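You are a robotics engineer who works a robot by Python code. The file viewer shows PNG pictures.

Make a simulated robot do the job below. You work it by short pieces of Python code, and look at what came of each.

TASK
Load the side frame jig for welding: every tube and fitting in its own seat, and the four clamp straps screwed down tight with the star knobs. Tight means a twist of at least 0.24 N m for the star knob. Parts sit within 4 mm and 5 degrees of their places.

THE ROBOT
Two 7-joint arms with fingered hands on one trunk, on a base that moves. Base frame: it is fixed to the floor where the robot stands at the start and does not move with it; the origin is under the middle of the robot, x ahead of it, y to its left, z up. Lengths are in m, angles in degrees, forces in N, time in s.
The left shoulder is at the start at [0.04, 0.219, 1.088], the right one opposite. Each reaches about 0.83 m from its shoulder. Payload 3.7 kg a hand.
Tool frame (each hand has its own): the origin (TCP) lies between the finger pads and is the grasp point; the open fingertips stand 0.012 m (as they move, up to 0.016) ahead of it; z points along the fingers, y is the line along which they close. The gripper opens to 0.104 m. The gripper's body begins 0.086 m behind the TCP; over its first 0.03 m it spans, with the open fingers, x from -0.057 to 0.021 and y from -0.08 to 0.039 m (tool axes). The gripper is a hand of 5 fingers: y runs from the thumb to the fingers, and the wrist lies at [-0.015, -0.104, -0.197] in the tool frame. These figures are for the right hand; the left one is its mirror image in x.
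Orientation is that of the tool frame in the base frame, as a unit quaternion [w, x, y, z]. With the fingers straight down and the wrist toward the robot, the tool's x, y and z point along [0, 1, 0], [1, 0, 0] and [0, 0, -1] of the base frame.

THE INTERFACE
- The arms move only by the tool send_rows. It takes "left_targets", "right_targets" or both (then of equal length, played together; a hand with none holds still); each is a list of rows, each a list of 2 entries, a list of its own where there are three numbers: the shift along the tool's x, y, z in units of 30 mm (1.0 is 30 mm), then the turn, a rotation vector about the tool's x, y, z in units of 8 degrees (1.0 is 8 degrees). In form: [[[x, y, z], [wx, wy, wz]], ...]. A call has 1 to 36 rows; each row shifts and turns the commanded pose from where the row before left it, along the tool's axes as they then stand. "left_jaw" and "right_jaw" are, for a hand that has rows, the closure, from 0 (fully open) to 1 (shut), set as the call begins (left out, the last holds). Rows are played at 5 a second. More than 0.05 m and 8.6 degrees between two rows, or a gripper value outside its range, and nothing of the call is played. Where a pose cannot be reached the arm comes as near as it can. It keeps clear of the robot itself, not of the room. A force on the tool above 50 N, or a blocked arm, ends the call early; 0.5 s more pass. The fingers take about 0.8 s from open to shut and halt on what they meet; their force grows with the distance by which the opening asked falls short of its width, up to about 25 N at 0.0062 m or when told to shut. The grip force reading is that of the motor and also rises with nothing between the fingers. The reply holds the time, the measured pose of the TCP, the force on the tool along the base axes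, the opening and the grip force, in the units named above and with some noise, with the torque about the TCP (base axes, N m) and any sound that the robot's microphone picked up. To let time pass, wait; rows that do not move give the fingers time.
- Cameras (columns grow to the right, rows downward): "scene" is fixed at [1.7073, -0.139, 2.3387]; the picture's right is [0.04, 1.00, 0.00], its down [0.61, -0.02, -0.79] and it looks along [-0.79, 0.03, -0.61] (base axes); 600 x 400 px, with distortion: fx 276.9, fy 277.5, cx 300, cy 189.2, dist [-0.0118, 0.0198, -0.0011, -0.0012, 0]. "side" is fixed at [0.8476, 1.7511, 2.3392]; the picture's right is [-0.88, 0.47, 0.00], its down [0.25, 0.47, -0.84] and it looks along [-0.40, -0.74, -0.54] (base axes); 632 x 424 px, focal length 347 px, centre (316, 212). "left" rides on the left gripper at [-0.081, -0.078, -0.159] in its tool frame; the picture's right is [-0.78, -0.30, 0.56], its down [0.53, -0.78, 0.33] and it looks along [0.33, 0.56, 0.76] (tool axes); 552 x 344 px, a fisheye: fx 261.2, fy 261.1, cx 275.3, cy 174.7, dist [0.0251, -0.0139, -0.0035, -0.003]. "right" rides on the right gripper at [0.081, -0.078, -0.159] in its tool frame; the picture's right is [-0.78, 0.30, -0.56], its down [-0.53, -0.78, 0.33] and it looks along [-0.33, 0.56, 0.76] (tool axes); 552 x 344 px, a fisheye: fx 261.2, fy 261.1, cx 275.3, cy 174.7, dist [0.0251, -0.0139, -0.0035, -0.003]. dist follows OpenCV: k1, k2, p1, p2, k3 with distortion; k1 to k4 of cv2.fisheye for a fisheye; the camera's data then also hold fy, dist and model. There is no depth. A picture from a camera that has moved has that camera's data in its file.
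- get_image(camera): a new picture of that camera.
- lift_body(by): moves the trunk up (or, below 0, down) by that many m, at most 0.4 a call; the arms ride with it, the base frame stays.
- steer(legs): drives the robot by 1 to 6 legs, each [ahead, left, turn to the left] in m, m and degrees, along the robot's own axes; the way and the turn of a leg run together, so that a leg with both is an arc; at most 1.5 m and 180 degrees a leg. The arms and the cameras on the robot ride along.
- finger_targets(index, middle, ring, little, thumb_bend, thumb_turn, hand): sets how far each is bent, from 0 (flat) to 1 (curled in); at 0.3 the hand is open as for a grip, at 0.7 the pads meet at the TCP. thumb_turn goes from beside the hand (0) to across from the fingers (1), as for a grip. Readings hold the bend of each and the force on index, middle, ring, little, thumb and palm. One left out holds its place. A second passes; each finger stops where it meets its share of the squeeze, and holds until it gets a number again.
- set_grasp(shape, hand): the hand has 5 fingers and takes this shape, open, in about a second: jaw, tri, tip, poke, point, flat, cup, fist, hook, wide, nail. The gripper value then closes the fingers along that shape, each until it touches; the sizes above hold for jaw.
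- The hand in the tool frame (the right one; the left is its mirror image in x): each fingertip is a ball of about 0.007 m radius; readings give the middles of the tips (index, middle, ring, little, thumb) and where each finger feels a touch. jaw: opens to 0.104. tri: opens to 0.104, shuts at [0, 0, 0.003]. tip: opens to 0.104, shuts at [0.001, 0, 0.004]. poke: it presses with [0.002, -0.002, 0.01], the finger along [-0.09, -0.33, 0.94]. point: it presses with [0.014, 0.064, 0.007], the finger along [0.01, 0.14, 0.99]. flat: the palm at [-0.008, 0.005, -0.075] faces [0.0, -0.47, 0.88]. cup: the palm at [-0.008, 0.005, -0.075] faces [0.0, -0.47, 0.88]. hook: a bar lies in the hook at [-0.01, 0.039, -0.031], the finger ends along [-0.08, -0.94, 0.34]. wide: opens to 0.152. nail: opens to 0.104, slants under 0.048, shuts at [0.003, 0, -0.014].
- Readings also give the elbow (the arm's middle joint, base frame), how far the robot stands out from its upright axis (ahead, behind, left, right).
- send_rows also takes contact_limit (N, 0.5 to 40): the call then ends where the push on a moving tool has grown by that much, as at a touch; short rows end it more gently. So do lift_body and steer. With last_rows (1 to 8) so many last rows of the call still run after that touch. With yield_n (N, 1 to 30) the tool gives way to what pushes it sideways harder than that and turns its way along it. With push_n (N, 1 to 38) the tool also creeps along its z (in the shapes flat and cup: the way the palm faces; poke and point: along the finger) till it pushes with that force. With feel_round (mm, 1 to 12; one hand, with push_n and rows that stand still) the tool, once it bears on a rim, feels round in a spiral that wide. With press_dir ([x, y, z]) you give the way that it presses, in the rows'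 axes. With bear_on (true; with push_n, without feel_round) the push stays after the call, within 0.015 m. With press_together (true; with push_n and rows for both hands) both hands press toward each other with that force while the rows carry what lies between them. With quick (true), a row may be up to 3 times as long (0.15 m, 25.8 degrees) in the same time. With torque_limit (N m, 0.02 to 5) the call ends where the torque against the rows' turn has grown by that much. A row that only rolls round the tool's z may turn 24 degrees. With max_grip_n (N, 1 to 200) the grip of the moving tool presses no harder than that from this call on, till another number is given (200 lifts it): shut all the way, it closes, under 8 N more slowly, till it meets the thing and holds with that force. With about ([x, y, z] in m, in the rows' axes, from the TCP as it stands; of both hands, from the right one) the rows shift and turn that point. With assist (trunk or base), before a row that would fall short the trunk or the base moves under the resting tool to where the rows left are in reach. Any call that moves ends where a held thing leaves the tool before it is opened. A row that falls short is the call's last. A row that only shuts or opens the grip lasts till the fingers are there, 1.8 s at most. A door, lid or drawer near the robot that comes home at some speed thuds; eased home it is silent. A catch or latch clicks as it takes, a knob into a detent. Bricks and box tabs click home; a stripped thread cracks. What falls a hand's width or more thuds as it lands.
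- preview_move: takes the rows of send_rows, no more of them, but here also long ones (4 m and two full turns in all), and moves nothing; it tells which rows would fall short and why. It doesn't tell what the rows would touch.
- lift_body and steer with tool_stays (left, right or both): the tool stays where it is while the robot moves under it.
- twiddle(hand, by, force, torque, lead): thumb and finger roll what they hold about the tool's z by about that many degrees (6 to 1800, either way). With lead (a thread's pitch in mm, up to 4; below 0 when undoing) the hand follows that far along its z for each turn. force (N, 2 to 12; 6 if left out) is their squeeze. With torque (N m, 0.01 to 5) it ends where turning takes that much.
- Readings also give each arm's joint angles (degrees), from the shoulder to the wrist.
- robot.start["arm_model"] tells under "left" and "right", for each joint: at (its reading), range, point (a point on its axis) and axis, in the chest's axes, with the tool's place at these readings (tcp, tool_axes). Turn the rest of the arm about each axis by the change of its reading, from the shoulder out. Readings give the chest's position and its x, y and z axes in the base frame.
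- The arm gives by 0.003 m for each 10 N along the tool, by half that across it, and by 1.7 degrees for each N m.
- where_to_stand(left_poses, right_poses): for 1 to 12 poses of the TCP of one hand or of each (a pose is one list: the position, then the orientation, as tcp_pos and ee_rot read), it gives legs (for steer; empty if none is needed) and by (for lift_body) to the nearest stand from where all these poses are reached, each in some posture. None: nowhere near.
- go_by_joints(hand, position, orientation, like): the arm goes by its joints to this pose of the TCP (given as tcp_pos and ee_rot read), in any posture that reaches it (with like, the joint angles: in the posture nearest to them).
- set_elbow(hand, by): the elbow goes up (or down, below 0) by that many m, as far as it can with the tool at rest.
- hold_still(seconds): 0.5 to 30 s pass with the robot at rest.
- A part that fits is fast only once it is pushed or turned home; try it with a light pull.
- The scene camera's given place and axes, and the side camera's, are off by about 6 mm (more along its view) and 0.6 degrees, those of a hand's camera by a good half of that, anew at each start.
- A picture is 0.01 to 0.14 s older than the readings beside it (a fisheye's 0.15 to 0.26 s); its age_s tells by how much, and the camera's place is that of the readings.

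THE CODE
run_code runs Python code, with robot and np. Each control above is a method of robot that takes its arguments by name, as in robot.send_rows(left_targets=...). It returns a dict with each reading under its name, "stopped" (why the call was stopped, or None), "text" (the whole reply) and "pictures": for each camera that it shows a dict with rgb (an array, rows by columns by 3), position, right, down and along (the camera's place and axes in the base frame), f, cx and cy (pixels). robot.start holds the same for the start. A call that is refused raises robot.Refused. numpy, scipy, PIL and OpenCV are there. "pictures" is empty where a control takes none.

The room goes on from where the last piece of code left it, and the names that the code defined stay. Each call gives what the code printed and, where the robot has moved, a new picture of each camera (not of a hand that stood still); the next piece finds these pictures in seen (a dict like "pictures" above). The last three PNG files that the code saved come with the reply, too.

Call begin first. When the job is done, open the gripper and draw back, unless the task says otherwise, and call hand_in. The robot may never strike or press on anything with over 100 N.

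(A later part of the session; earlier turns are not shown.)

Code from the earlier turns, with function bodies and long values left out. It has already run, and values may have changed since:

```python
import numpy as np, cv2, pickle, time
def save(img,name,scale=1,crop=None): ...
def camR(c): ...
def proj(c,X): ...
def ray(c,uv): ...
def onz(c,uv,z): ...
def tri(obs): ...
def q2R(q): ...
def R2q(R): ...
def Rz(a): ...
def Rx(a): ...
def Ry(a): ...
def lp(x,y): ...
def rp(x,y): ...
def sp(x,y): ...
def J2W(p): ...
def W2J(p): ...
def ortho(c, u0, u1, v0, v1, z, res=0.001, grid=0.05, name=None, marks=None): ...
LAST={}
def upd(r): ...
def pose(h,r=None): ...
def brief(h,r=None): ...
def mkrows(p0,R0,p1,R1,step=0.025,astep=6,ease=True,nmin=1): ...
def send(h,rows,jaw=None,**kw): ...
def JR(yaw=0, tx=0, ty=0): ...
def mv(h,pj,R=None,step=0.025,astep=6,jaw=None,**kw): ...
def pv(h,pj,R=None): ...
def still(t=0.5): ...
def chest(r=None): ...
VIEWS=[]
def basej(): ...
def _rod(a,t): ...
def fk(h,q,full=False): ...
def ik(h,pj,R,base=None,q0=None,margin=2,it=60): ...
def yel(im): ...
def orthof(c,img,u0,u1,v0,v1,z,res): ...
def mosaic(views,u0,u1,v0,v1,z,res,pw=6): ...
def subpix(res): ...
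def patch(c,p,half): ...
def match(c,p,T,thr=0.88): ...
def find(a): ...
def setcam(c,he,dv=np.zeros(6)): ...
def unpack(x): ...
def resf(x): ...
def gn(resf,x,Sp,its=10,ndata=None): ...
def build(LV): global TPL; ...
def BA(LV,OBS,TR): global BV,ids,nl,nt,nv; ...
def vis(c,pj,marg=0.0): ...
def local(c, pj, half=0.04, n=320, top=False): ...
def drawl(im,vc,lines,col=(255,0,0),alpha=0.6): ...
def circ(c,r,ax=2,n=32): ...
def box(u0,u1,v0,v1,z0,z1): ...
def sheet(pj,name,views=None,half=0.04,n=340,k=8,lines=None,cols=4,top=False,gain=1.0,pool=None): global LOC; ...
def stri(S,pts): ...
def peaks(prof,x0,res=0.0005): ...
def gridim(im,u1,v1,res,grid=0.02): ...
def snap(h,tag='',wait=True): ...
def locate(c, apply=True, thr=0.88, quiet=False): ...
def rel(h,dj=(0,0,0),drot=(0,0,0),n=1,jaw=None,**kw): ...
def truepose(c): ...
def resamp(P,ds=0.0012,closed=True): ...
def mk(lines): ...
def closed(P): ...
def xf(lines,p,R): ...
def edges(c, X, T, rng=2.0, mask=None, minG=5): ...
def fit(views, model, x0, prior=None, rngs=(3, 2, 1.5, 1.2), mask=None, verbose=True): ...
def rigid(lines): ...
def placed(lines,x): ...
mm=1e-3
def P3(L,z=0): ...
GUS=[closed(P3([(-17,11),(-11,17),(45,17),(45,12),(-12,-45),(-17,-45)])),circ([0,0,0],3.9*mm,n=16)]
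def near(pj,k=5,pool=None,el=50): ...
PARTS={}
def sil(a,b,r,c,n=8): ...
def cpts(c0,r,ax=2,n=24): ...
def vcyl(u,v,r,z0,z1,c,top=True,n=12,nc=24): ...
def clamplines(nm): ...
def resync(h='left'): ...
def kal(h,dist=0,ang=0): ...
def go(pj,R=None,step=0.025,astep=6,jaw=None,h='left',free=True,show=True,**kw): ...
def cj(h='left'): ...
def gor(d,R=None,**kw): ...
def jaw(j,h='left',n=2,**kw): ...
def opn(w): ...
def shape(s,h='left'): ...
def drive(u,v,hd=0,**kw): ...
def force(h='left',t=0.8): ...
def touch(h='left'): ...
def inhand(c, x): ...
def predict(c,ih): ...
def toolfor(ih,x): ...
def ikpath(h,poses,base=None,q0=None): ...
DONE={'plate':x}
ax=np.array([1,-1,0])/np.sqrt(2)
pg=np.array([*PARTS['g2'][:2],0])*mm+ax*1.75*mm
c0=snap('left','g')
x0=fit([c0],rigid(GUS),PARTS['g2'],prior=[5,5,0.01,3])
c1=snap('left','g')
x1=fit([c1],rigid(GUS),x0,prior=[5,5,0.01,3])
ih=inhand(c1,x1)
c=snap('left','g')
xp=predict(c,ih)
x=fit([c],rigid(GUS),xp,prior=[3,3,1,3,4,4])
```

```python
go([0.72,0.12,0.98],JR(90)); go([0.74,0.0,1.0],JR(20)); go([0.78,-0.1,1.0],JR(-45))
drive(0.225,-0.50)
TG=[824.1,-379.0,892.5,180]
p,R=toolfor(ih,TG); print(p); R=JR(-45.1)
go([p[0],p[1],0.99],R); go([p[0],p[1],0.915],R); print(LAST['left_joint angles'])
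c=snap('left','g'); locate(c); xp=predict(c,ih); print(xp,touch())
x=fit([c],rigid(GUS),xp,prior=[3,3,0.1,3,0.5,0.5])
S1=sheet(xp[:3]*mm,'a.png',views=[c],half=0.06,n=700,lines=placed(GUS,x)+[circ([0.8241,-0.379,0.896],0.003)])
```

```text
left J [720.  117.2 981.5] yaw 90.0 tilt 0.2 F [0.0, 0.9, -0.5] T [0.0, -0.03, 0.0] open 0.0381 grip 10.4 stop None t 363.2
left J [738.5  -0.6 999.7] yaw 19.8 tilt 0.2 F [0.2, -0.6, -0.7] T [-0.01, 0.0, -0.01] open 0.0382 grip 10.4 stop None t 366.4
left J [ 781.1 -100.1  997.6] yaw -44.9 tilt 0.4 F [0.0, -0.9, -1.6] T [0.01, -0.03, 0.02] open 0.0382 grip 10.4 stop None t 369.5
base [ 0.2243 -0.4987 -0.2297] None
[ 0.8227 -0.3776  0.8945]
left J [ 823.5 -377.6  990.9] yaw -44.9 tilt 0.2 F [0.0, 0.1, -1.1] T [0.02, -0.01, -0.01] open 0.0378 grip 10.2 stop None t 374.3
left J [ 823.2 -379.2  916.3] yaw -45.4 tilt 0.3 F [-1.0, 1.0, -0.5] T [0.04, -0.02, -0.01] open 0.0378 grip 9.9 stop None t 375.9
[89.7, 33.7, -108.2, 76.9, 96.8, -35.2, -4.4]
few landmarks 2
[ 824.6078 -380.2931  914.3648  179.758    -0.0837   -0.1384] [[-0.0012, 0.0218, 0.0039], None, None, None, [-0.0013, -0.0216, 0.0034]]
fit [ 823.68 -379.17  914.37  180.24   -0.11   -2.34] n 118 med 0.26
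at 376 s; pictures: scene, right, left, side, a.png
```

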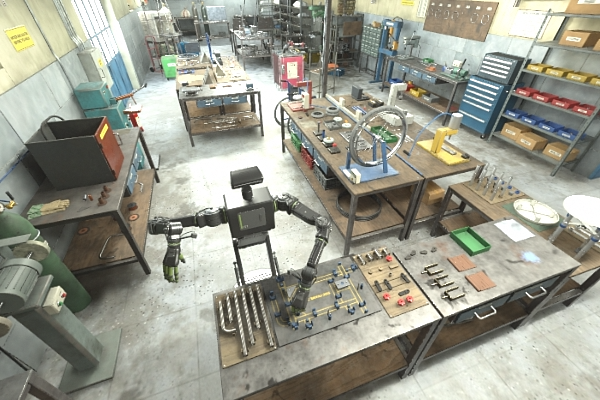

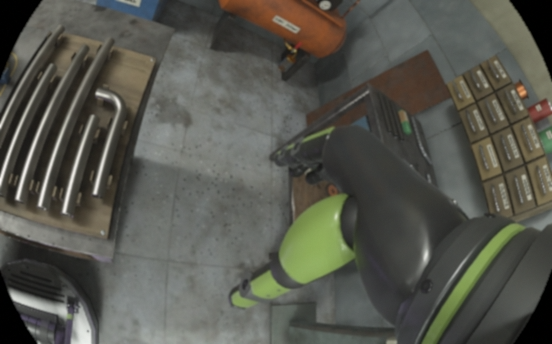

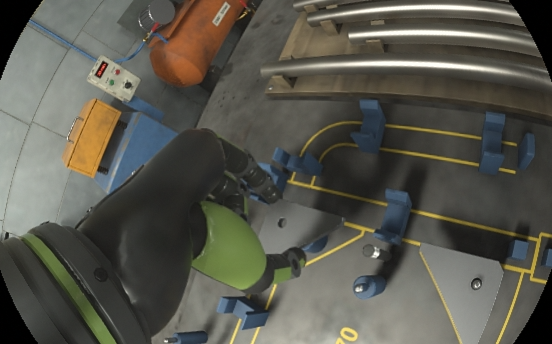

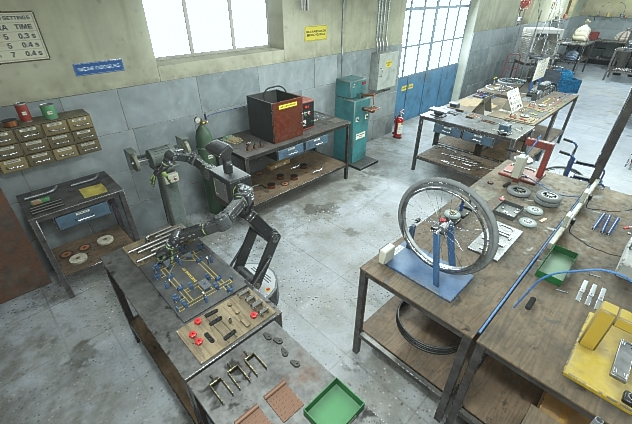

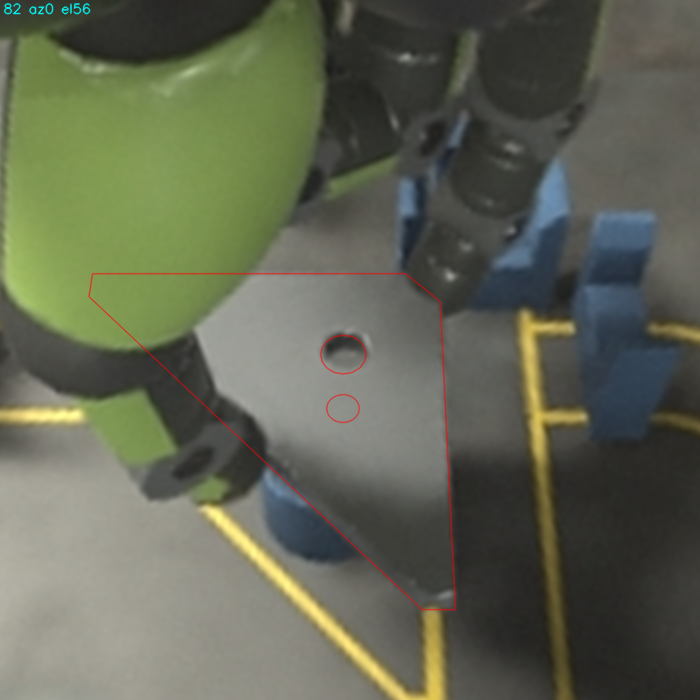

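```python
go([0.8231,-0.3788,0.907],step=0.005)
go([0.8231,-0.3788,0.890],step=0.002,contact_limit=3,free=False)
print(force(),touch())
c=snap('left','g'); locate(c); xp=predict(c,ih); print(xp)
S1=sheet(xp[:3]*mm,'a.png',views=[c],half=0.06,n=700,lines=placed(GUS,[824.1,-379,892.5,180]))
```

```text
left J [ 823.5 -376.9  907.3] yaw -45.1 tilt 0.3 F [0.0, -0.2, -0.7] T [0.0, 0.0, 0.0] open 0.0378 grip 10.4 stop None t 377.1
STOPPED: stopped in row 10 (left hand): the force on the tool changed by as much as was asked; the commanded pose now lies on the row's line, as far along as the tool got
left J [ 822.3 -377.1  894.9] yaw -45.3 tilt 0.3 F [-1.2, -0.1, 0.2] T [-0.04, -0.02, 0.05] open 0.0377 grip 9.9 stop stopped in row 10 (left hand): the force on the tool changed by as much as was asked; the commanded pose now lies on the row's line, as far along as the tool got t 379.6
(array([-0.03,  0.03,  0.27]), array([-0.01, -0.03,  0.01])) [[-0.001, 0.0218, 0.0047], None, None, None, [-0.0014, -0.0208, 0.0035]]
few landmarks 2
[ 823.4859 -379.8504  893.0627  179.8569   -0.1112   -0.0277]
at 381 s; pictures: scene, left, side, a.png
```

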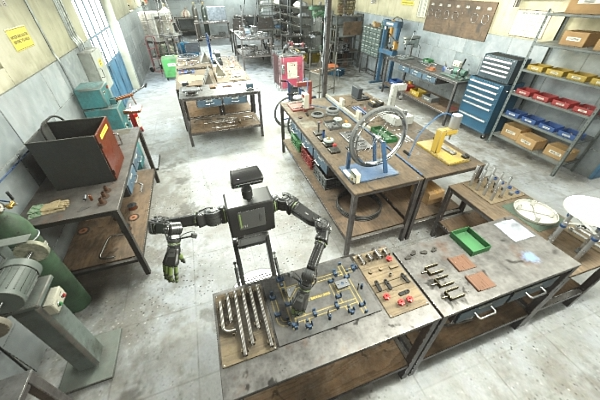

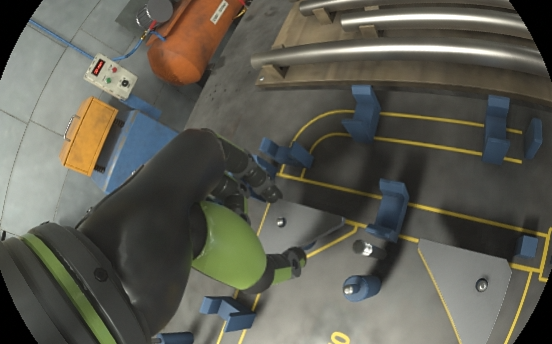

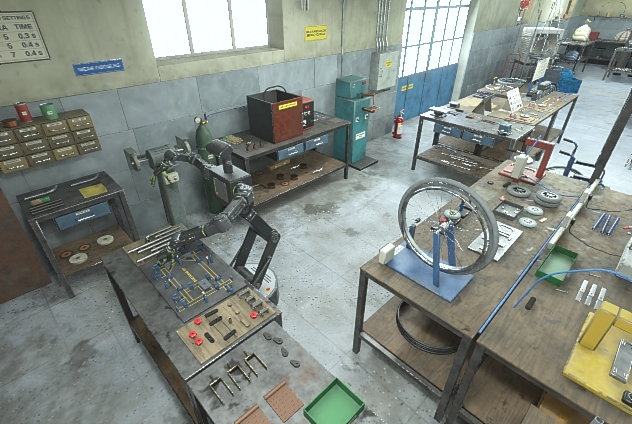

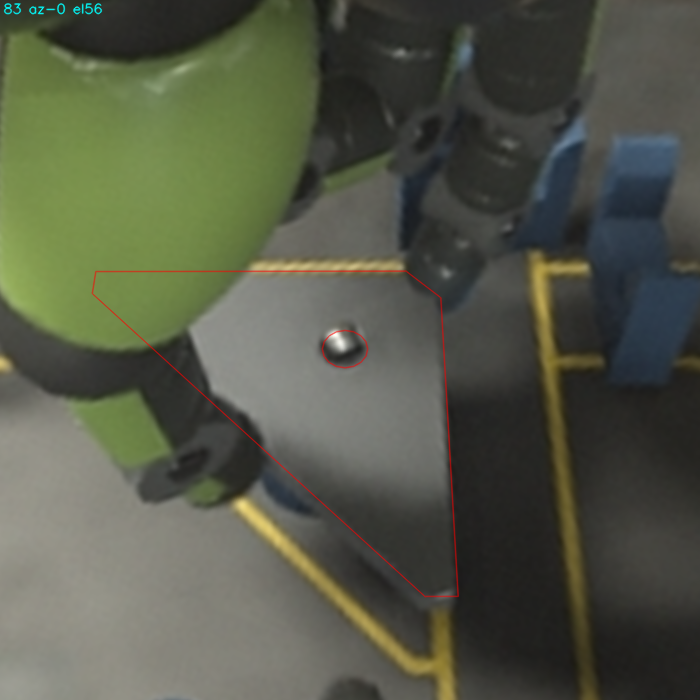

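```python
jaw(opn(52)); gor([0,0,0.03],step=0.01); go([0.80,-0.34,0.97],JR(-20))
c=snap('left','g'); locate(c)
x=fit([c],rigid(GUS),[824.1,-379,892.5,180],prior=[3,3,0.01,3]); DONE['G2']=x
def hcyl(x,c,r,ends=True,n=40,frac=0.85):
    # x: centre u,v,z (mm), yaw, length, [pitch]
    pit=x[5] if len(x)>5 else 0
    Rm=Rz(x[3])@Ry(-pit); a_=Rm[:,0]; ce=np.array(x[:3])*mm; a=ce-a_*x[4]*mm/2; b=ce+a_*x[4]*mm/2
    Ls,_=sil(a,b,r*mm,c,n); P=np.vstack(Ls); T=np.tile(a_,(len(P),1))
    if ends:
        d=W2J(c['position'])-ce; d-=a_*(d@a_); d/=np.linalg.norm(d); s=np.cross(a_,d); t=np.linspace(-1,1,24)[:,None]*np.pi/2*frac
        for e in (a,b):
            P=np.vstack([P,e+r*mm*(np.cos(t)*d+np.sin(t)*s)]); T=np.vstack([T,-np.sin(t)*d+np.cos(t)*s])
    return P,T
def cyllines(x,r):
    pit=x[5] if len(x)>5 else 0
    Rm=Rz(x[3])@Ry(-pit); return xf([circ([s*x[4]*mm/2,0,0],r*mm,0) for s in(-1,1)],np.array(x[:3])*mm,Rm)
TV=[VIEWS[i] for i in (17,18,19,20,21,22,23,24,25,26,29,33)]
TUB={}
for nm,v,Ln in [('t1',-552.5,370),('t2',-596.5,260),('t3',-640.5,330),('t4',-684.5,370),('t5',-728.5,175)]:
    print(nm,end=' '); TUB[nm]=fit(TV,lambda x,c:hcyl(x,c,x[6]),[579+Ln/2,v,884,0,Ln,0,11.1],prior=[9,9,9,9,9,0.01,3],rngs=(2.5,2,1.5,1))
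ls=sum([cyllines(x[:5],x[6]) for x in TUB.values()],[])
S1=sheet([0.60,-0.62,0.885],'a.png',views=[23,18,26,24],half=0.09,cols=2,n=520,lines=ls)
S2=sheet([0.92,-0.014,0.89],'b.png',half=0.04,k=8)
S3=sheet([0.885,-0.415,0.89],'c.png',half=0.04,k=8)
```

```text
open 0.0517 grip 0.0 ff [0.1, 0.0, 0.0, 0.1, 0.0, 0.1] F [-0.1, -0.3, -0.6] tips [[-0.1, 33.0, 4.0], [8.6, -2.3, -46.4], [25.5, -6.4, -56.6], [37.2, -7.1, -62.6], [-0.6, -34.5, 3.7]]
left J [ 822.1 -377.   925. ] yaw -45.3 tilt 0.3 F [0.2, 0.0, -0.2] T [0.01, 0.02, 0.01] open 0.0517 grip 0.0 stop None t 383.7
left J [ 800.2 -339.7  970. ] yaw -20.0 tilt 0.2 F [-0.3, -0.6, -0.8] T [-0.01, -0.02, -0.05] open 0.0517 grip 0.0 stop None t 385.5
n 10 tcp err J mm [ 0.32 -0.23 -1.3 ] rot [ 0.02  0.01 -0.01] res 0.07
fit [ 824.46 -379.37  892.5   180.29] n 194 med 0.14
t1 fit [ 763.24 -552.86  880.17    0.04  369.83    0.     11.01] n 741 med 0.19
t2 fit [ 708.08 -596.72  879.95   -0.01  259.92    0.     11.09] n 923 med 0.22
t3 fit [ 743.15 -640.7   879.74    0.    330.05    0.     11.02] n 988 med 0.25
t4 fit [ 763.03 -684.64  880.13    0.01  369.75    0.     11.12] n 992 med 0.24
t5 fit [ 665.51 -728.62  880.13    0.02  174.95   -0.     11.07] n 739 med 0.25
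at 386 s; pictures: scene, left, side, a.png, b.png, c.png
```

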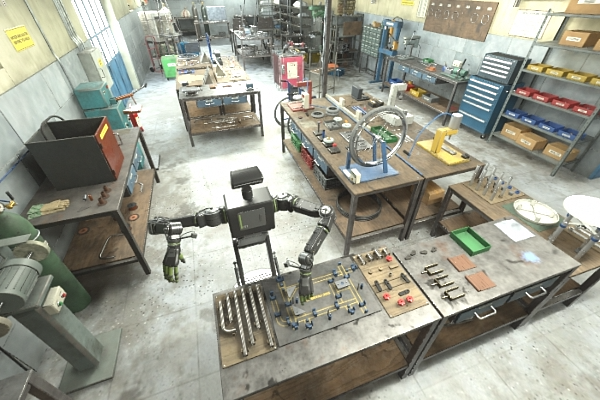

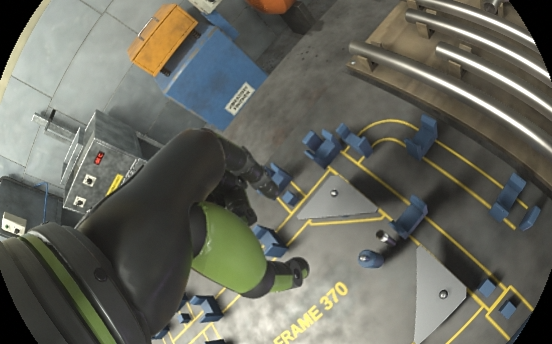

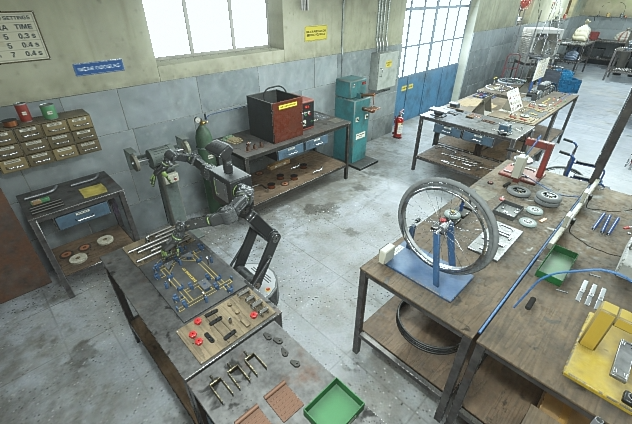

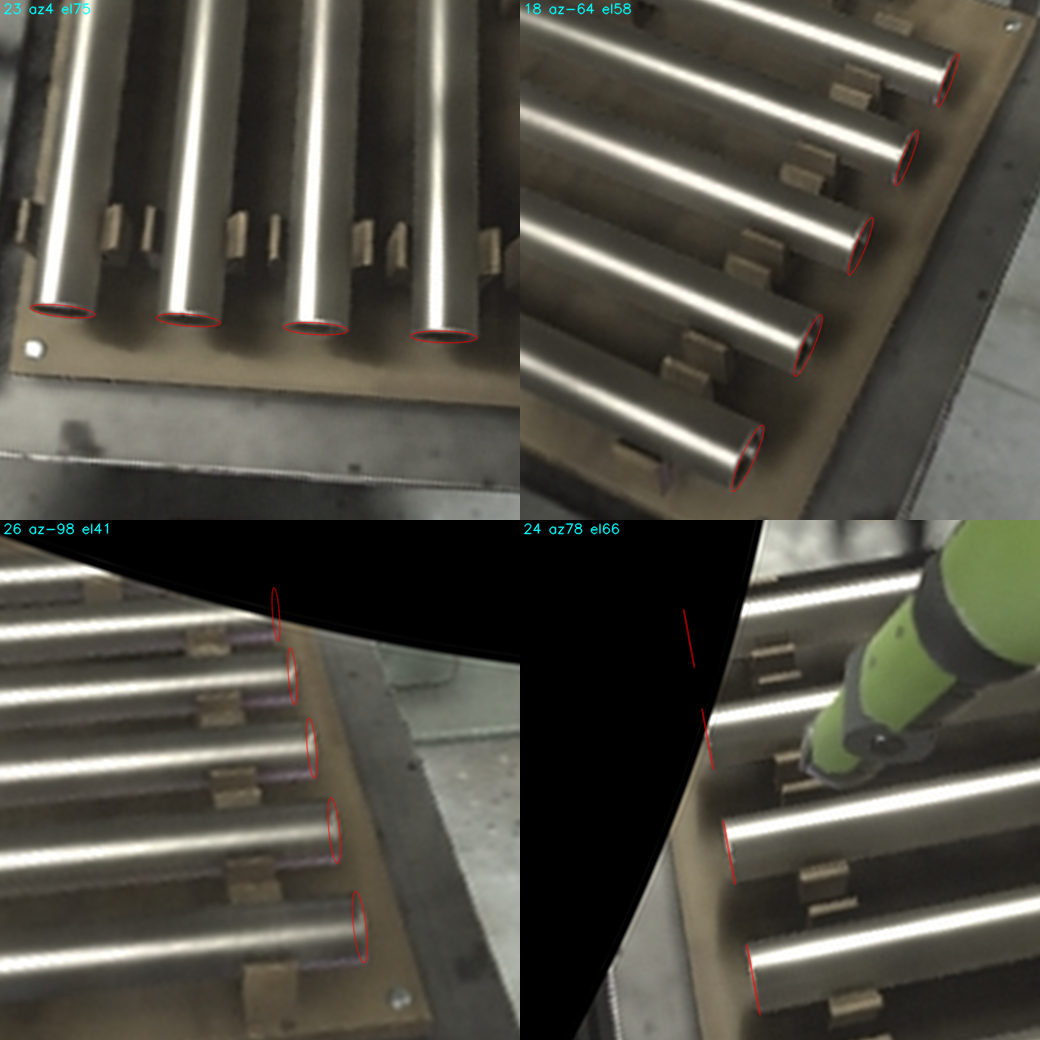

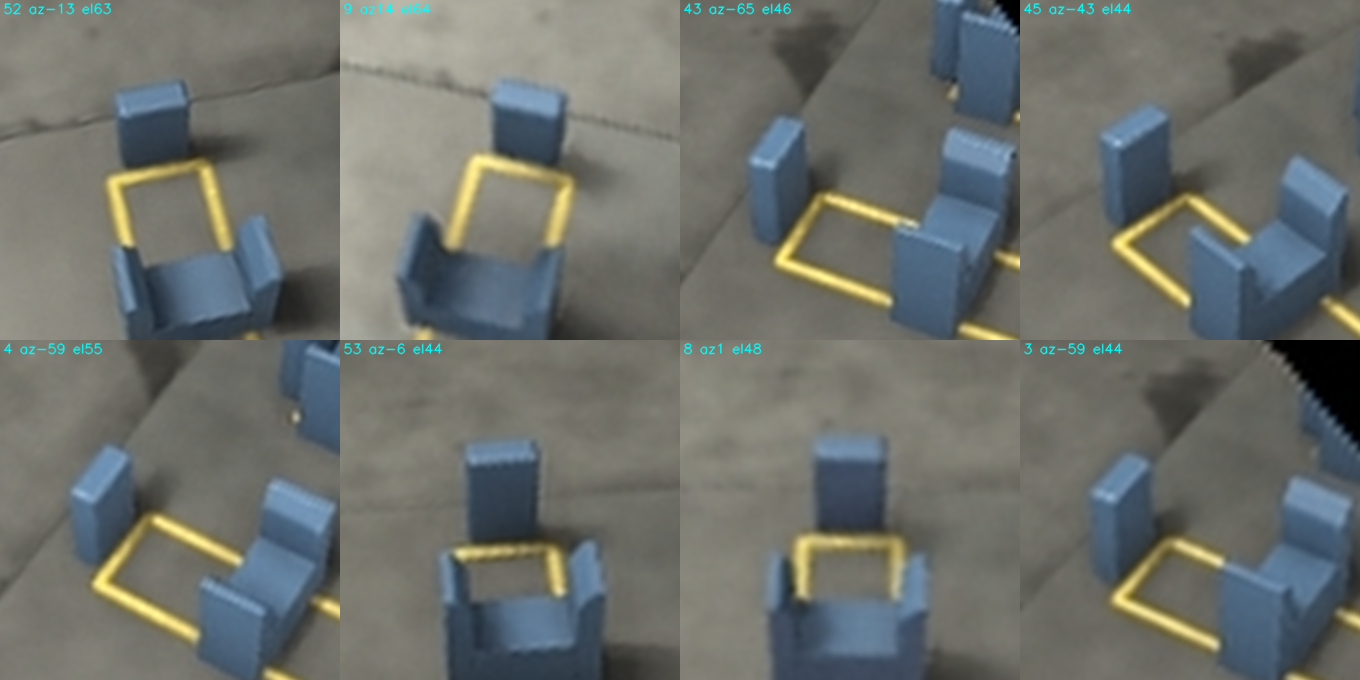

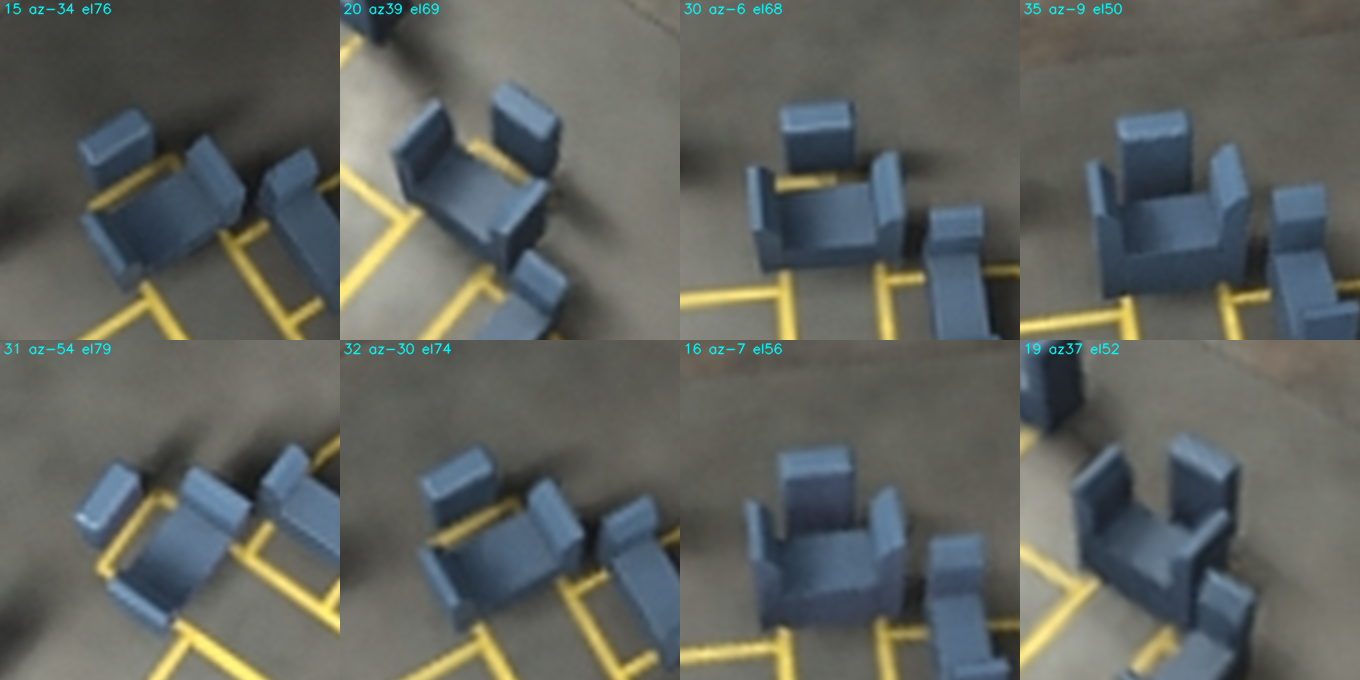

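```python
def boxmodel(x,c):
    u0,u1,v0,v1,z1=np.array(x[:5])*mm; cp=W2J(c['position'])
    L=[[(u0,v0,z1),(u1,v0,z1)],[(u1,v0,z1),(u1,v1,z1)],[(u1,v1,z1),(u0,v1,z1)],[(u0,v1,z1),(u0,v0,z1)]]
    um,vm=(u0+u1)/2,(v0+v1)/2; su,sv=np.sign(cp[0]-um),np.sign(cp[1]-vm); hu,hv=(u1-u0)/2,(v1-v0)/2
    for a,b in((su,-sv),(-su,sv)): L.append([(um+a*hu,vm+b*hv,0.866),(um+a*hu,vm+b*hv,z1-0.002)])
    t=np.linspace(0.15,0.85,8)[:,None]; L=np.array(L)
    P=np.vstack([a+t*(b-a) for a,b in L]); T=np.vstack([np.tile((b-a)/np.linalg.norm(b-a),(8,1)) for a,b in L]); return P,T
STOP={}
for nm,b in dict(Afar=(935,943,-22,-6),Anear=(594,602,-22,-6),Bfar=(895,903,-417,-401),S4=(563,571,-417,-401),F=(652,660,-489,-473),S1=(645.5,661.5,70,78),S2=(918,926,-97,-81),S3=(918,926,-347,-331)).items():
    vs=near(np.array([(b[0]+b[1])/2,(b[2]+b[3])/2,885])*mm,10,el=40); print(nm,end=' ')
    STOP[nm]=fit(vs,boxmodel,[*b,891],rngs=(2.5,2,1.5,1))
SV=[VIEWS[i] for i in (2,6,7,46,47,48,49,50,51)]
for nm,x0 in dict(sA=[613,138,880,0,70,0,11.1],sB=[613,200.5,881,0,50,0,12.7],sC=[613,263,884,0,60,0,16],sD=[613,325,881,0,50,0,12.7]).items():
    print(nm,end=' '); TUB[nm]=fit(SV,lambda x,c:hcyl(x,c,x[6],n=16),x0,prior=[9,9,9,9,9,0.01,3],rngs=(3,2,1.5,1))
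S1=sheet([0.613,0.23,0.88],'a.png',views=[48,50,2,49],half=0.12,cols=2,n=560,lines=sum([cyllines(TUB[k][:5],TUB[k][6]) for k in('sA','sB','sC','sD')],[]))
# bent tube centre line: corner at (0,0), long leg along -x, short leg along +y
def bentline(L1,L2,Rb):
    pts=[(-L1+(L1-Rb)*t,0) for t in np.linspace(0,1,30)[:-1]]+[(-Rb+Rb*np.sin(a),Rb-Rb*np.cos(a)) for a in np.linspace(0,np.pi/2,12)]+[(0,Rb+(L2-Rb)*t) for t in np.linspace(0,1,6)[1:]]
    return P3(pts)
def bent(x,c,dims=None,r=11.1):
    L1,L2,Rb=dims if dims is not None else x[4:7]
    R=Rz(x[3]) if dims is None or len(x)<6 else Rx(x[4])@Ry(x[5])@Rz(x[3])
    C=bentline(L1,L2,Rb)@R.T+np.array(x[:3])*mm; T=np.gradient(C,axis=0); T/=np.linalg.norm(T,axis=1)[:,None]
    d=W2J(c['position'])-C; d-=T*(d*T).sum(1)[:,None]; D=np.linalg.norm(d,axis=1)[:,None]; d/=D; s=np.cross(T,d); k=r*mm/D
    P=[C+r*mm*(k*d+sg*s) for sg in(1,-1)]; TT=[T,T]; t=np.linspace(-1,1,20)[:,None]*np.pi/2*0.85
    for i in (0,-1): P.append(C[i]+r*mm*(np.cos(t)*d[i]+np.sin(t)*s[i])); TT.append(-np.sin(t)*d[i]+np.cos(t)*s[i])
    return np.vstack(P),np.vstack(TT)
TUB['t6']=fit([VIEWS[i] for i in (21,22,23,24,25,18)],bent,[808,-772.6,880,0,190,60,40],rngs=(3,2,1.5,1))
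S2=sheet([0.72,-0.75,0.88],'b.png',views=[24,25],half=0.12,cols=2,n=600,lines=[[p] for p in bent(TUB['t6'],VIEWS[24])[0]])
```

```text
Afar fit [935.68 942.74 -22.16  -5.38 891.13] n 404 med 0.16
Anear fit [594.72 601.36 -21.76  -5.17 891.77] n 184 med 0.16
Bfar fit [ 895.04  901.97 -416.59 -400.    891.47] n 474 med 0.22
S4 fit [ 562.85  569.8  -416.8  -399.67  891.5 ] n 456 med 0.2
F fit [ 654.15  661.29 -488.6  -471.73  891.76] n 460 med 0.16
S1 fit [645.11 662.13  71.13  77.74 891.59] n 463 med 0.25
S2 fit [918.1  925.28 -96.37 -80.39 891.29] n 276 med 0.26
S3 fit [ 917.6   924.4  -346.38 -330.14  891.6 ] n 467 med 0.23
sA fit [613.75 137.91 878.67   0.02  70.14   0.    10.94] n 574 med 0.29
sB fit [613.99 199.94 879.66   0.33  50.1    0.    12.44] n 537 med 0.32
sC fit [613.9  261.85 882.95   0.21  59.99   0.    15.92] n 525 med 0.35
sD fit [614.07 323.86 879.5   -0.12  49.82   0.    12.59] n 444 med 0.35
fit [ 808.02 -772.91  880.6    -0.17  190.38   60.33   36.18] n 550 med 0.28
at 386 s; pictures: a.png, b.png
```

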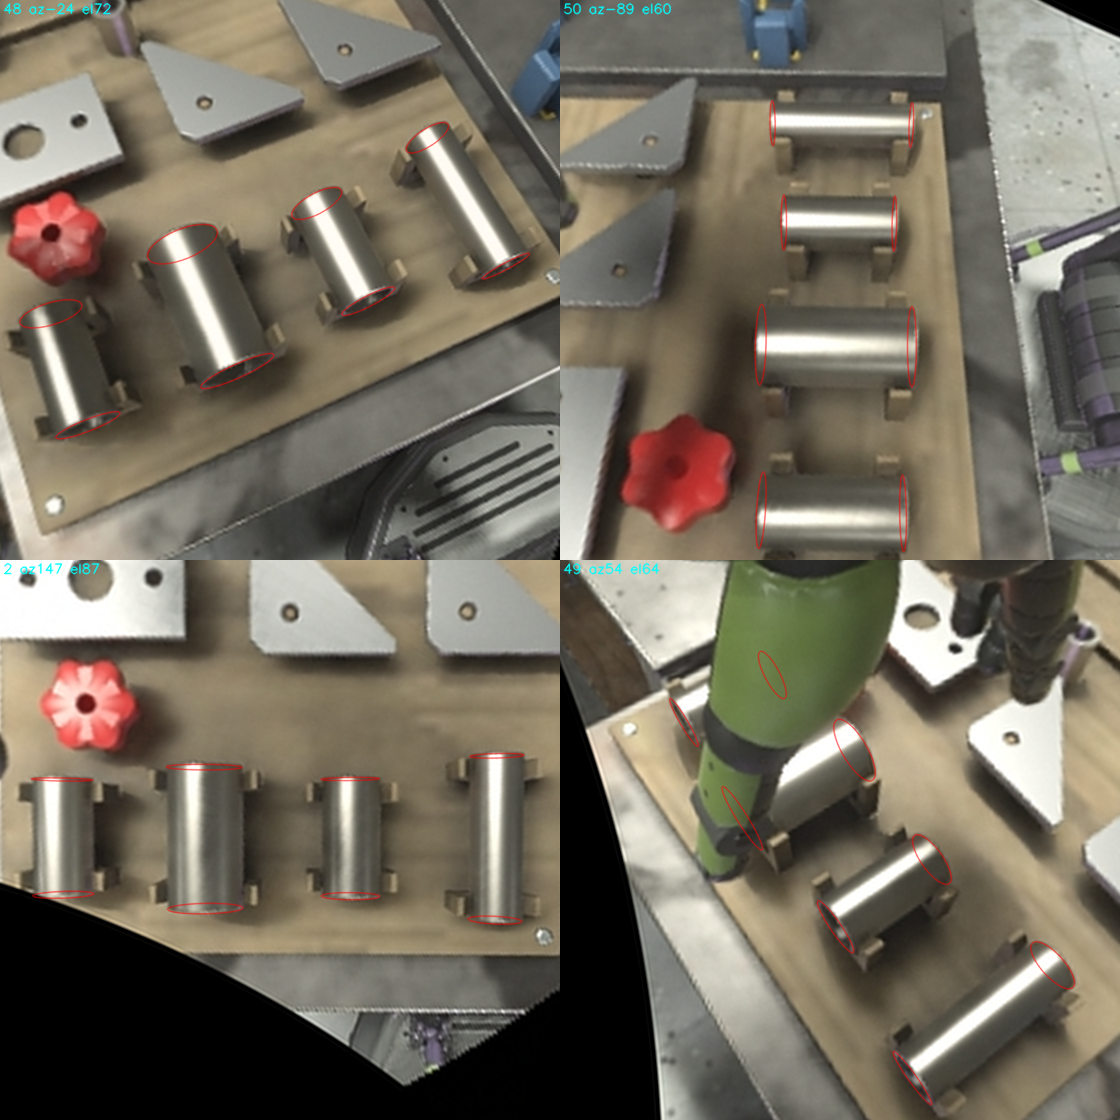

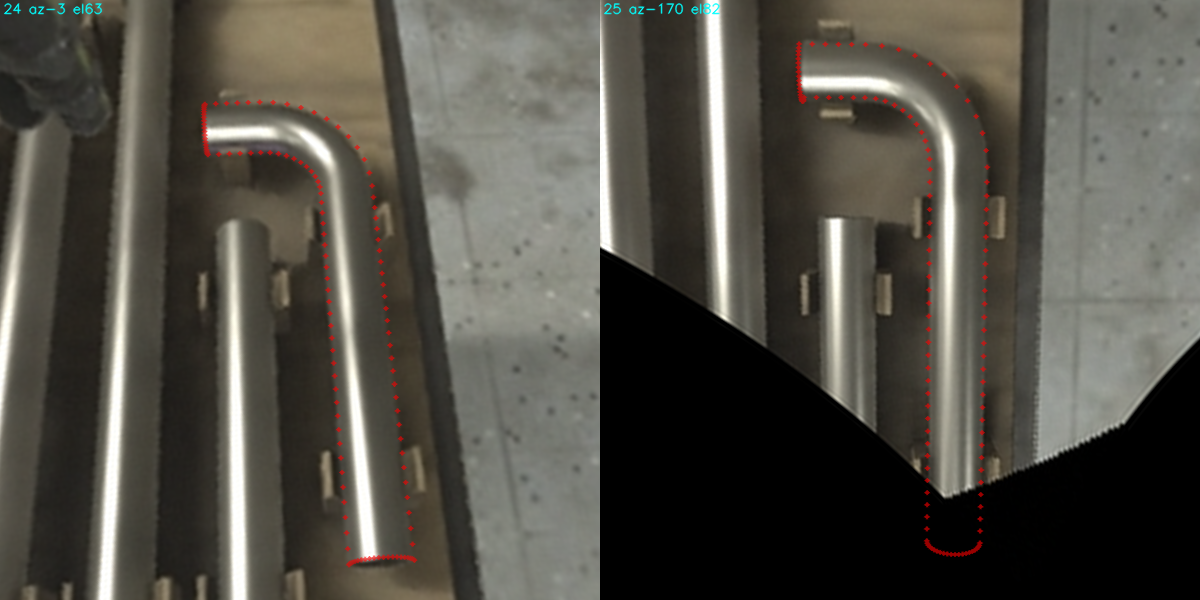

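```python
def toolplane(c,xpl,name,half=0.07,res=0.0002,zc=-0.03):
    tp,tR=truepose(c); ys=np.arange(-half,half,res); zs=np.arange(zc-0.05,zc+0.05,res)
    Yy,Zz=np.meshgrid(ys,zs); X=np.stack([np.full_like(Yy,xpl),Yy,Zz],-1)@tR.T+tp
    uv=proj(c,X).astype(np.float32); im=cv2.remap(c['rgb'],uv[...,0],uv[...,1],cv2.INTER_CUBIC); im=np.clip(im*1.4,0,255).astype(np.uint8); ov=im.copy()
    for k in range(-7,8):
        x=int((k*0.01+half)/res); cv2.line(ov,(x,0),(x,im.shape[0]),(0,255,255),1); cv2.putText(im,str(k*10),(x+2,12),0,0.4,(255,0,255),1)
    for k in range(-8,3):
        y=int((k*0.01-zs[0])/res); cv2.line(ov,(0,y),(im.shape[1],y),(0,255,255),1); cv2.putText(im,str(k*10),(2,y-2),0,0.4,(255,0,255),1)
    return cv2.addWeighted(ov,0.25,im,0.75,0)
shape('tri'); go([0.76,-0.50,1.0],JR(-90),jaw=opn(30))
c=snap('left','h'); print(LAST['left_fingertips'])
save(np.hstack([toolplane(c,0.0,''),toolplane(c,-0.009,'')]),'a.png')
save(c['rgb'],'b.png',5,(180,110,360,330))
```

```text
left J [ 759.9 -499.9 1000.2] yaw -89.8 tilt 0.0 F [-0.6, -0.2, 0.9] T [0.03, 0.0, 0.0] open 0.0279 grip 0.0 stop None t 390.2
[[-0.0087, 0.0223, 0.0038], [0.0089, 0.022, 0.0041], [0.0254, -0.0068, -0.0554], [0.0357, -0.0074, -0.0612], [-0.0002, -0.0219, 0.0036]]
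at 391 s; pictures: scene, left, side, a.png, b.png
```

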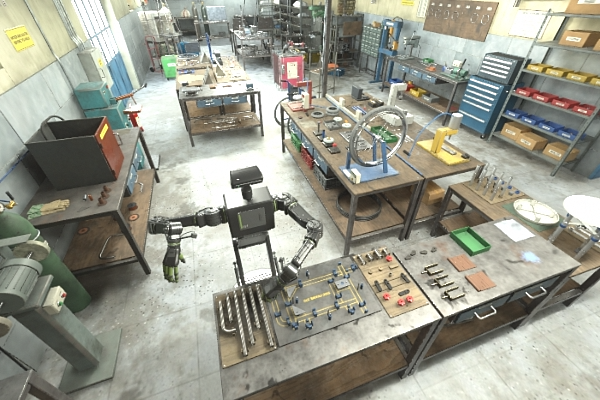

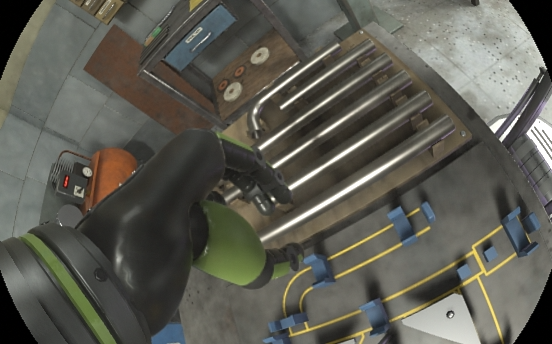

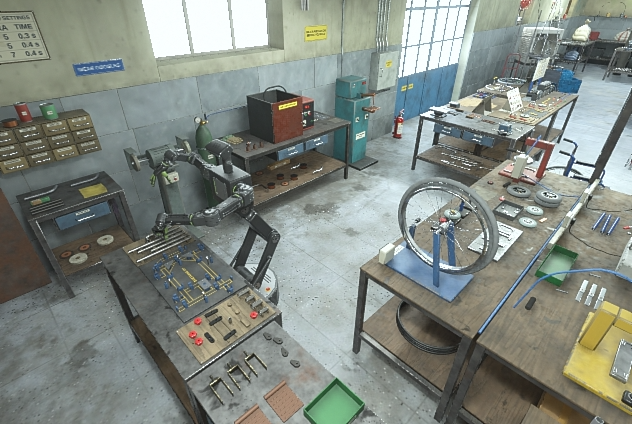

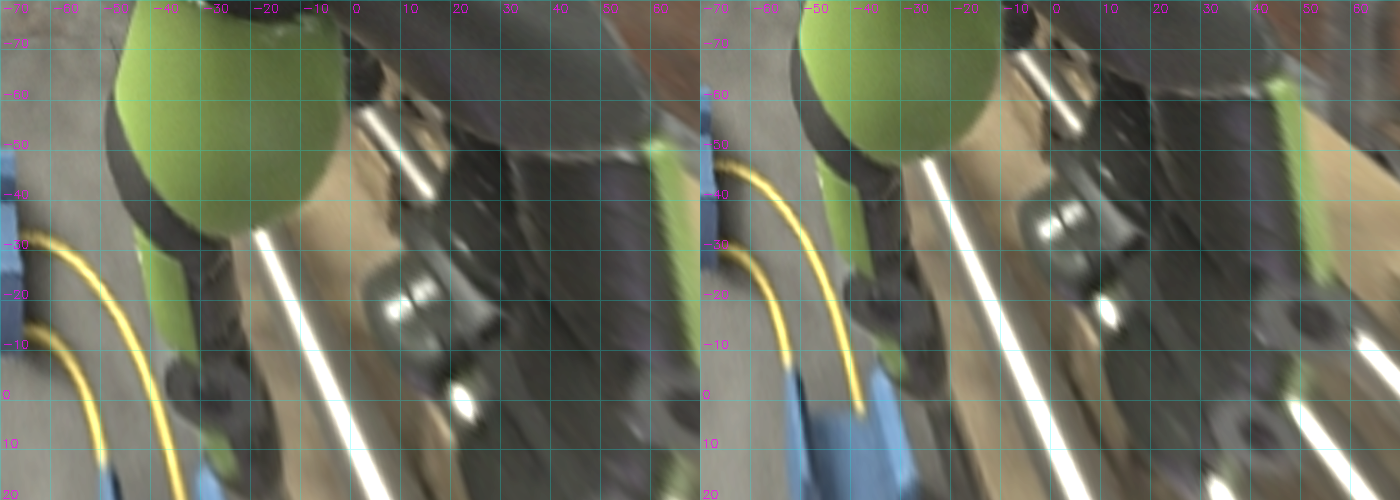

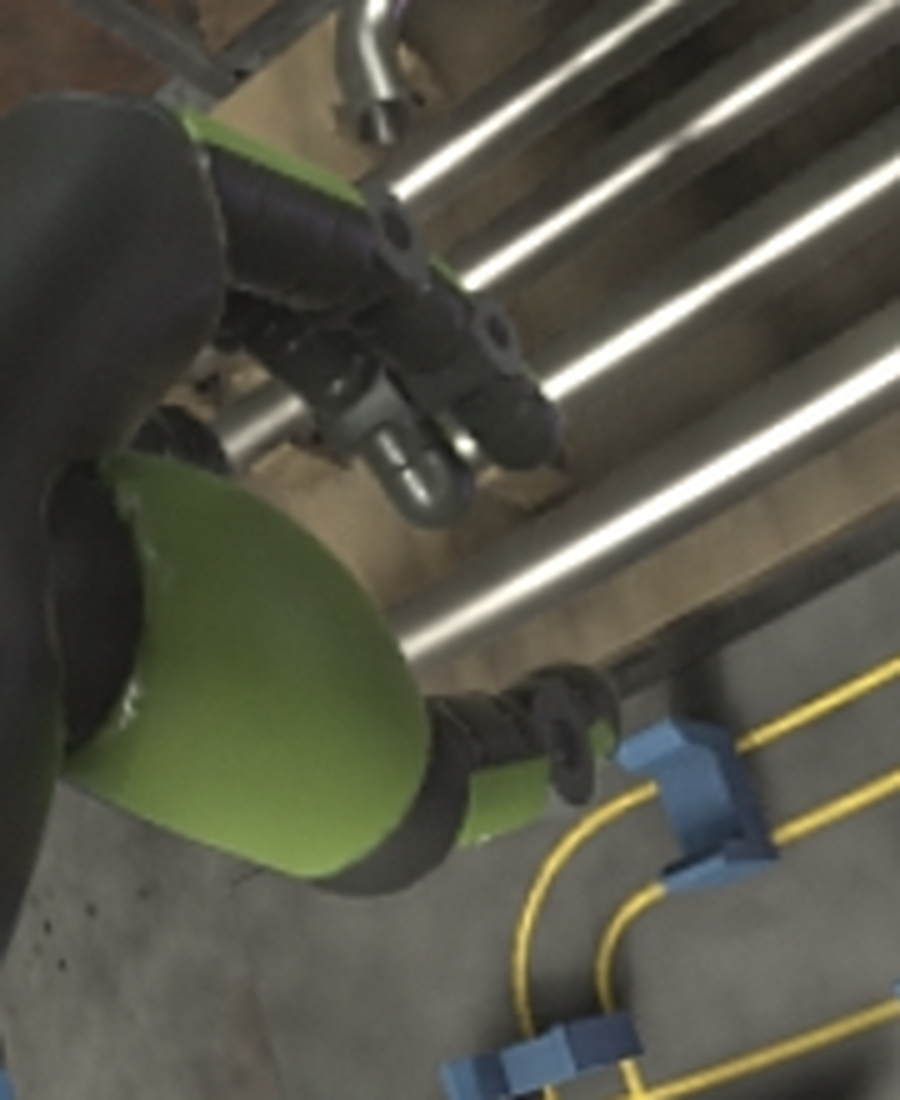

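```python
def tubefit(c,x0,r=11.1,prior=(3,3,0.01,2,0.001,0.001),mask=None,rngs=(3,2,1.5,1)):
    return fit([c],lambda x,c:hcyl(x,c,r,n=80),list(x0[:6]) if len(x0)>5 else list(x0)+[0],prior=list(prior),rngs=rngs,mask=mask)
print(ik('left',[0.763,-0.553,0.88],JR(-90)),ik('left',[0.6535,-0.211,0.89],JR(0)),ik('left',[0.8535,-0.193,0.89],JR(0)))
t=TUB['t1']; pg=np.array([t[0]*mm,t[1]*mm+0.0015,0.882])
go([pg[0],pg[1],0.91],JR(-90),jaw=opn(31))
c=snap('left','g'); locate(c); x=tubefit(c,t)
go(pg,step=0.006,contact_limit=4); print(force(),touch(),LAST['left_finger forces'])
c0=snap('left','g'); locate(c0); x0=tubefit(c0,t); print(W2J(truepose(c0)[0])*1e3)
save(drawl(cv2.resize(c0['rgb'],None,fx=2.5,fy=2.5,interpolation=cv2.INTER_CUBIC),dict(c0,f=c0['f']*2.5,fy=c0['fy']*2.5,cx=c0['cx']*2.5+.75,cy=c0['cy']*2.5+.75),cyllines(x0,11.1)),'a.png')
```

```text
(array([ 78.3,   9.2, -97.5,  56.1, 116.7, -50.9, -56.3]), np.float64(0.0)) (array([  90.1,   71.5, -118.3,  123.8,   33.9,  -51.2,   77. ]), np.float64(0.0)) (array([  94.8,   42.6, -125.1,   74. ,   71.7,  -30.8,   50.2]), np.float64(0.0))
left J [ 762.9 -553.2  910. ] yaw -90.2 tilt 0.3 F [-0.2, -0.2, 0.6] T [0.0, 0.01, -0.01] open 0.0289 grip 0.0 stop None t 392.5
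few landmarks 0
fit [ 763.47 -554.39  880.17   -0.21  369.83    0.  ] n 122 med 0.18
STOPPED: stopped in row 7 (left hand): the force on the tool changed by as much as was asked; the commanded pose now lies on the row's line, as far along as the tool got
left J [ 763.4 -551.9  890. ] yaw -90.2 tilt 0.4 F [-0.3, -0.6, 0.8] T [-0.05, -0.02, 0.02] open 0.0289 grip 0.1 stop stopped in row 7 (left hand): the force on the tool changed by as much as was asked; the commanded pose now lies on the row's line, as far along as the tool got t 394.9
(array([0.75, 0.21, 1.47]), array([-0.07,  0.01,  0.01])) [None, [0.0079, 0.0391, 0.0007], None, None, None] [0.0, 1.4, 0.0, 0.1, 0.0, 0.0]
few landmarks 0
fit [ 764.5  -553.37  880.17   -0.15  369.83    0.  ] n 114 med 0.19
[ 763.8219 -552.0378  890.4   ]
at 396 s; pictures: scene, left, side, a.png
```

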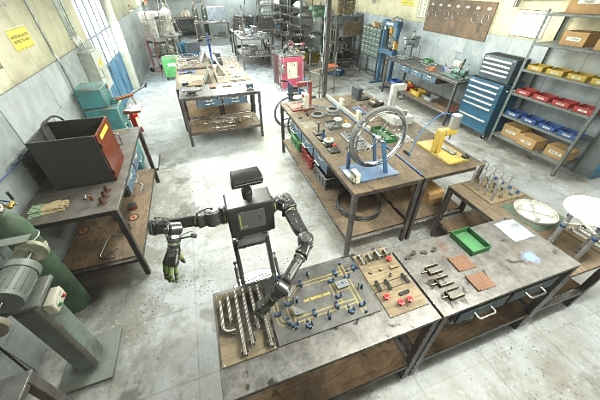

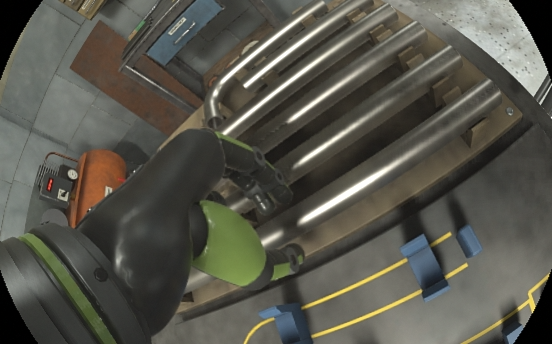

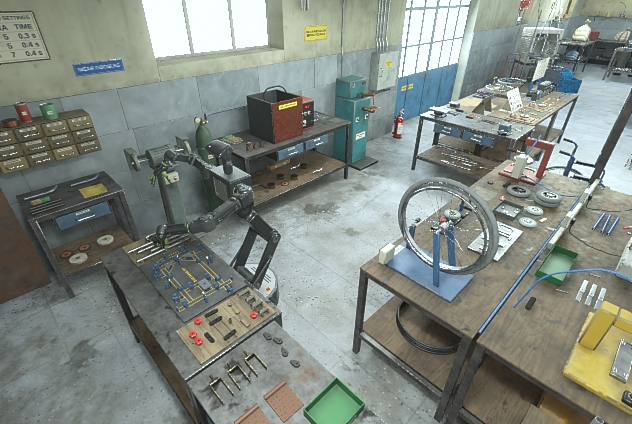

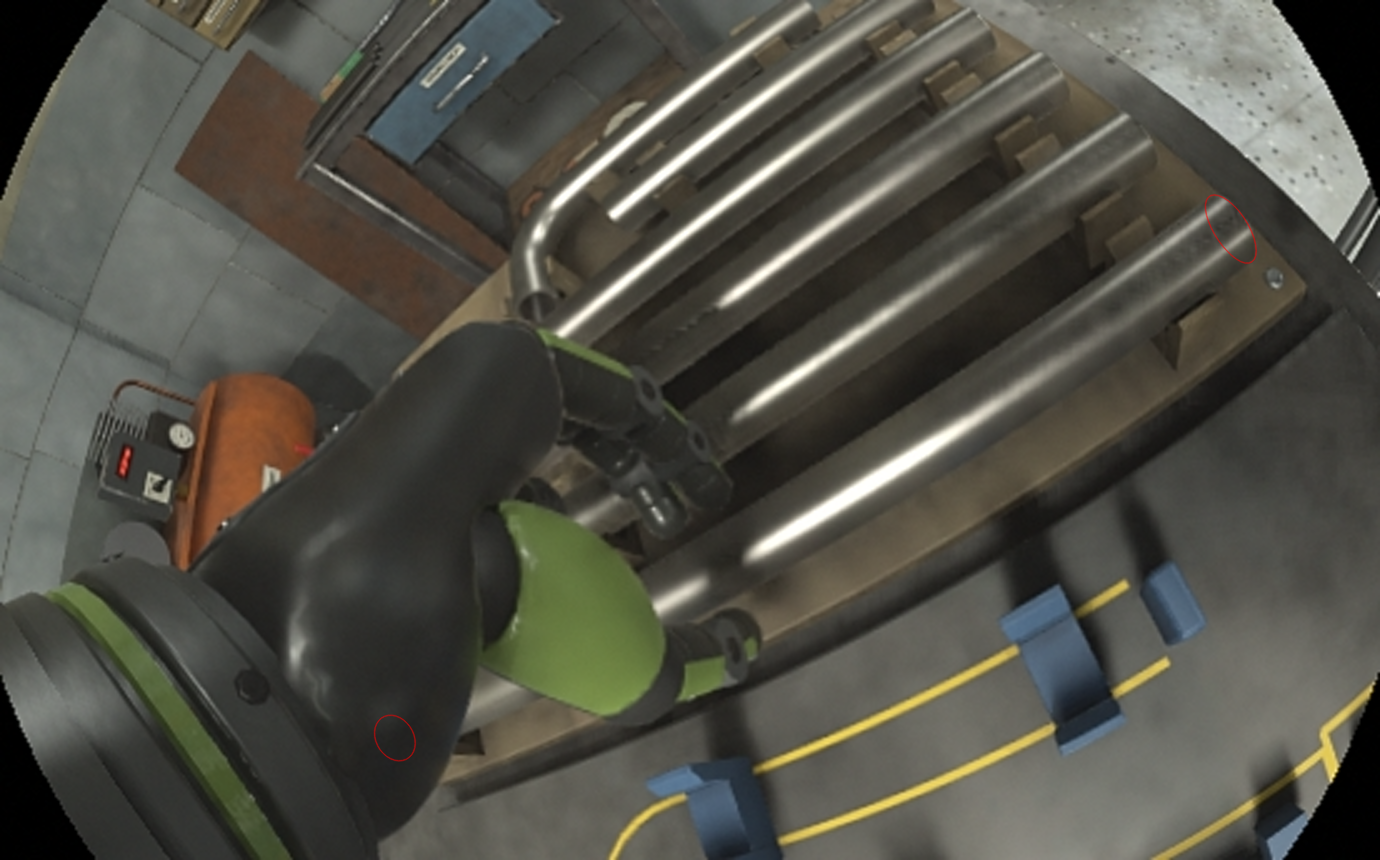

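```python
def big(c,name,lines=None,s=2.5,crop=None):
    im=cv2.resize(c['rgb'],None,fx=s,fy=s,interpolation=cv2.INTER_CUBIC)
    if lines is not None: im=drawl(im,dict(c,f=c['f']*s,fy=c['fy']*s,cx=c['cx']*s+(s-1)/2,cy=c['cy']*s+(s-1)/2),lines)
    save(im,name,1,None if crop is None else tuple(int(a*s) for a in crop))
def tcp_for(pj,R,off):  # TCP that puts the tool point off (mm) at pj
    return np.array(pj,float)-W2J(R@(np.array(off,float)*mm))
gor([0,0,0.02],step=0.01)
R=JR(-90,-18); pg=tcp_for(t[:3]*mm,R,[0,0,2.5]); print(pg)
go(pg+[0,0,0.028],R,jaw=opn(33))
go(pg,step=0.005,contact_limit=4); print(force(),touch(),LAST['left_finger forces'])
c0=snap('left','g'); x0=tubefit(c0,t); print(W2J(truepose(c0)[0])*1e3)
big(c0,'a.png',cyllines(x0,11.1))
```

```text
left J [ 763.8 -551.2  910.1] yaw -90.2 tilt 0.3 F [0.5, -0.3, -0.3] T [-0.01, -0.01, -0.01] open 0.0295 grip 0.1 stop None t 397.0
[ 0.7632 -0.5521  0.8825]
left J [ 764.1 -550.8  910.2] yaw -89.8 tilt 18.0 F [0.0, 0.0, -0.8] T [0.02, -0.03, -0.02] open 0.031 grip 0.0 stop None t 398.5
left J [ 763.1 -553.2  883.4] yaw -89.8 tilt 17.9 F [0.1, 0.6, -0.3] T [-0.02, 0.02, -0.01] open 0.031 grip 0.0 stop None t 400.3
(array([-0.1 , -0.21, -0.11]), array([ 0.02, -0.02, -0.01])) [None, [0.0092, 0.0402, 0.0006], None, None, None] [0.0, 0.0, 0.0, 0.0, 0.0, 0.0]
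fit [ 765.31 -553.42  880.17   -0.03  369.83    0.  ] n 93 med 0.23
[ 763.0934 -553.0719  883.6   ]
at 402 s; pictures: scene, left, side, a.png
```

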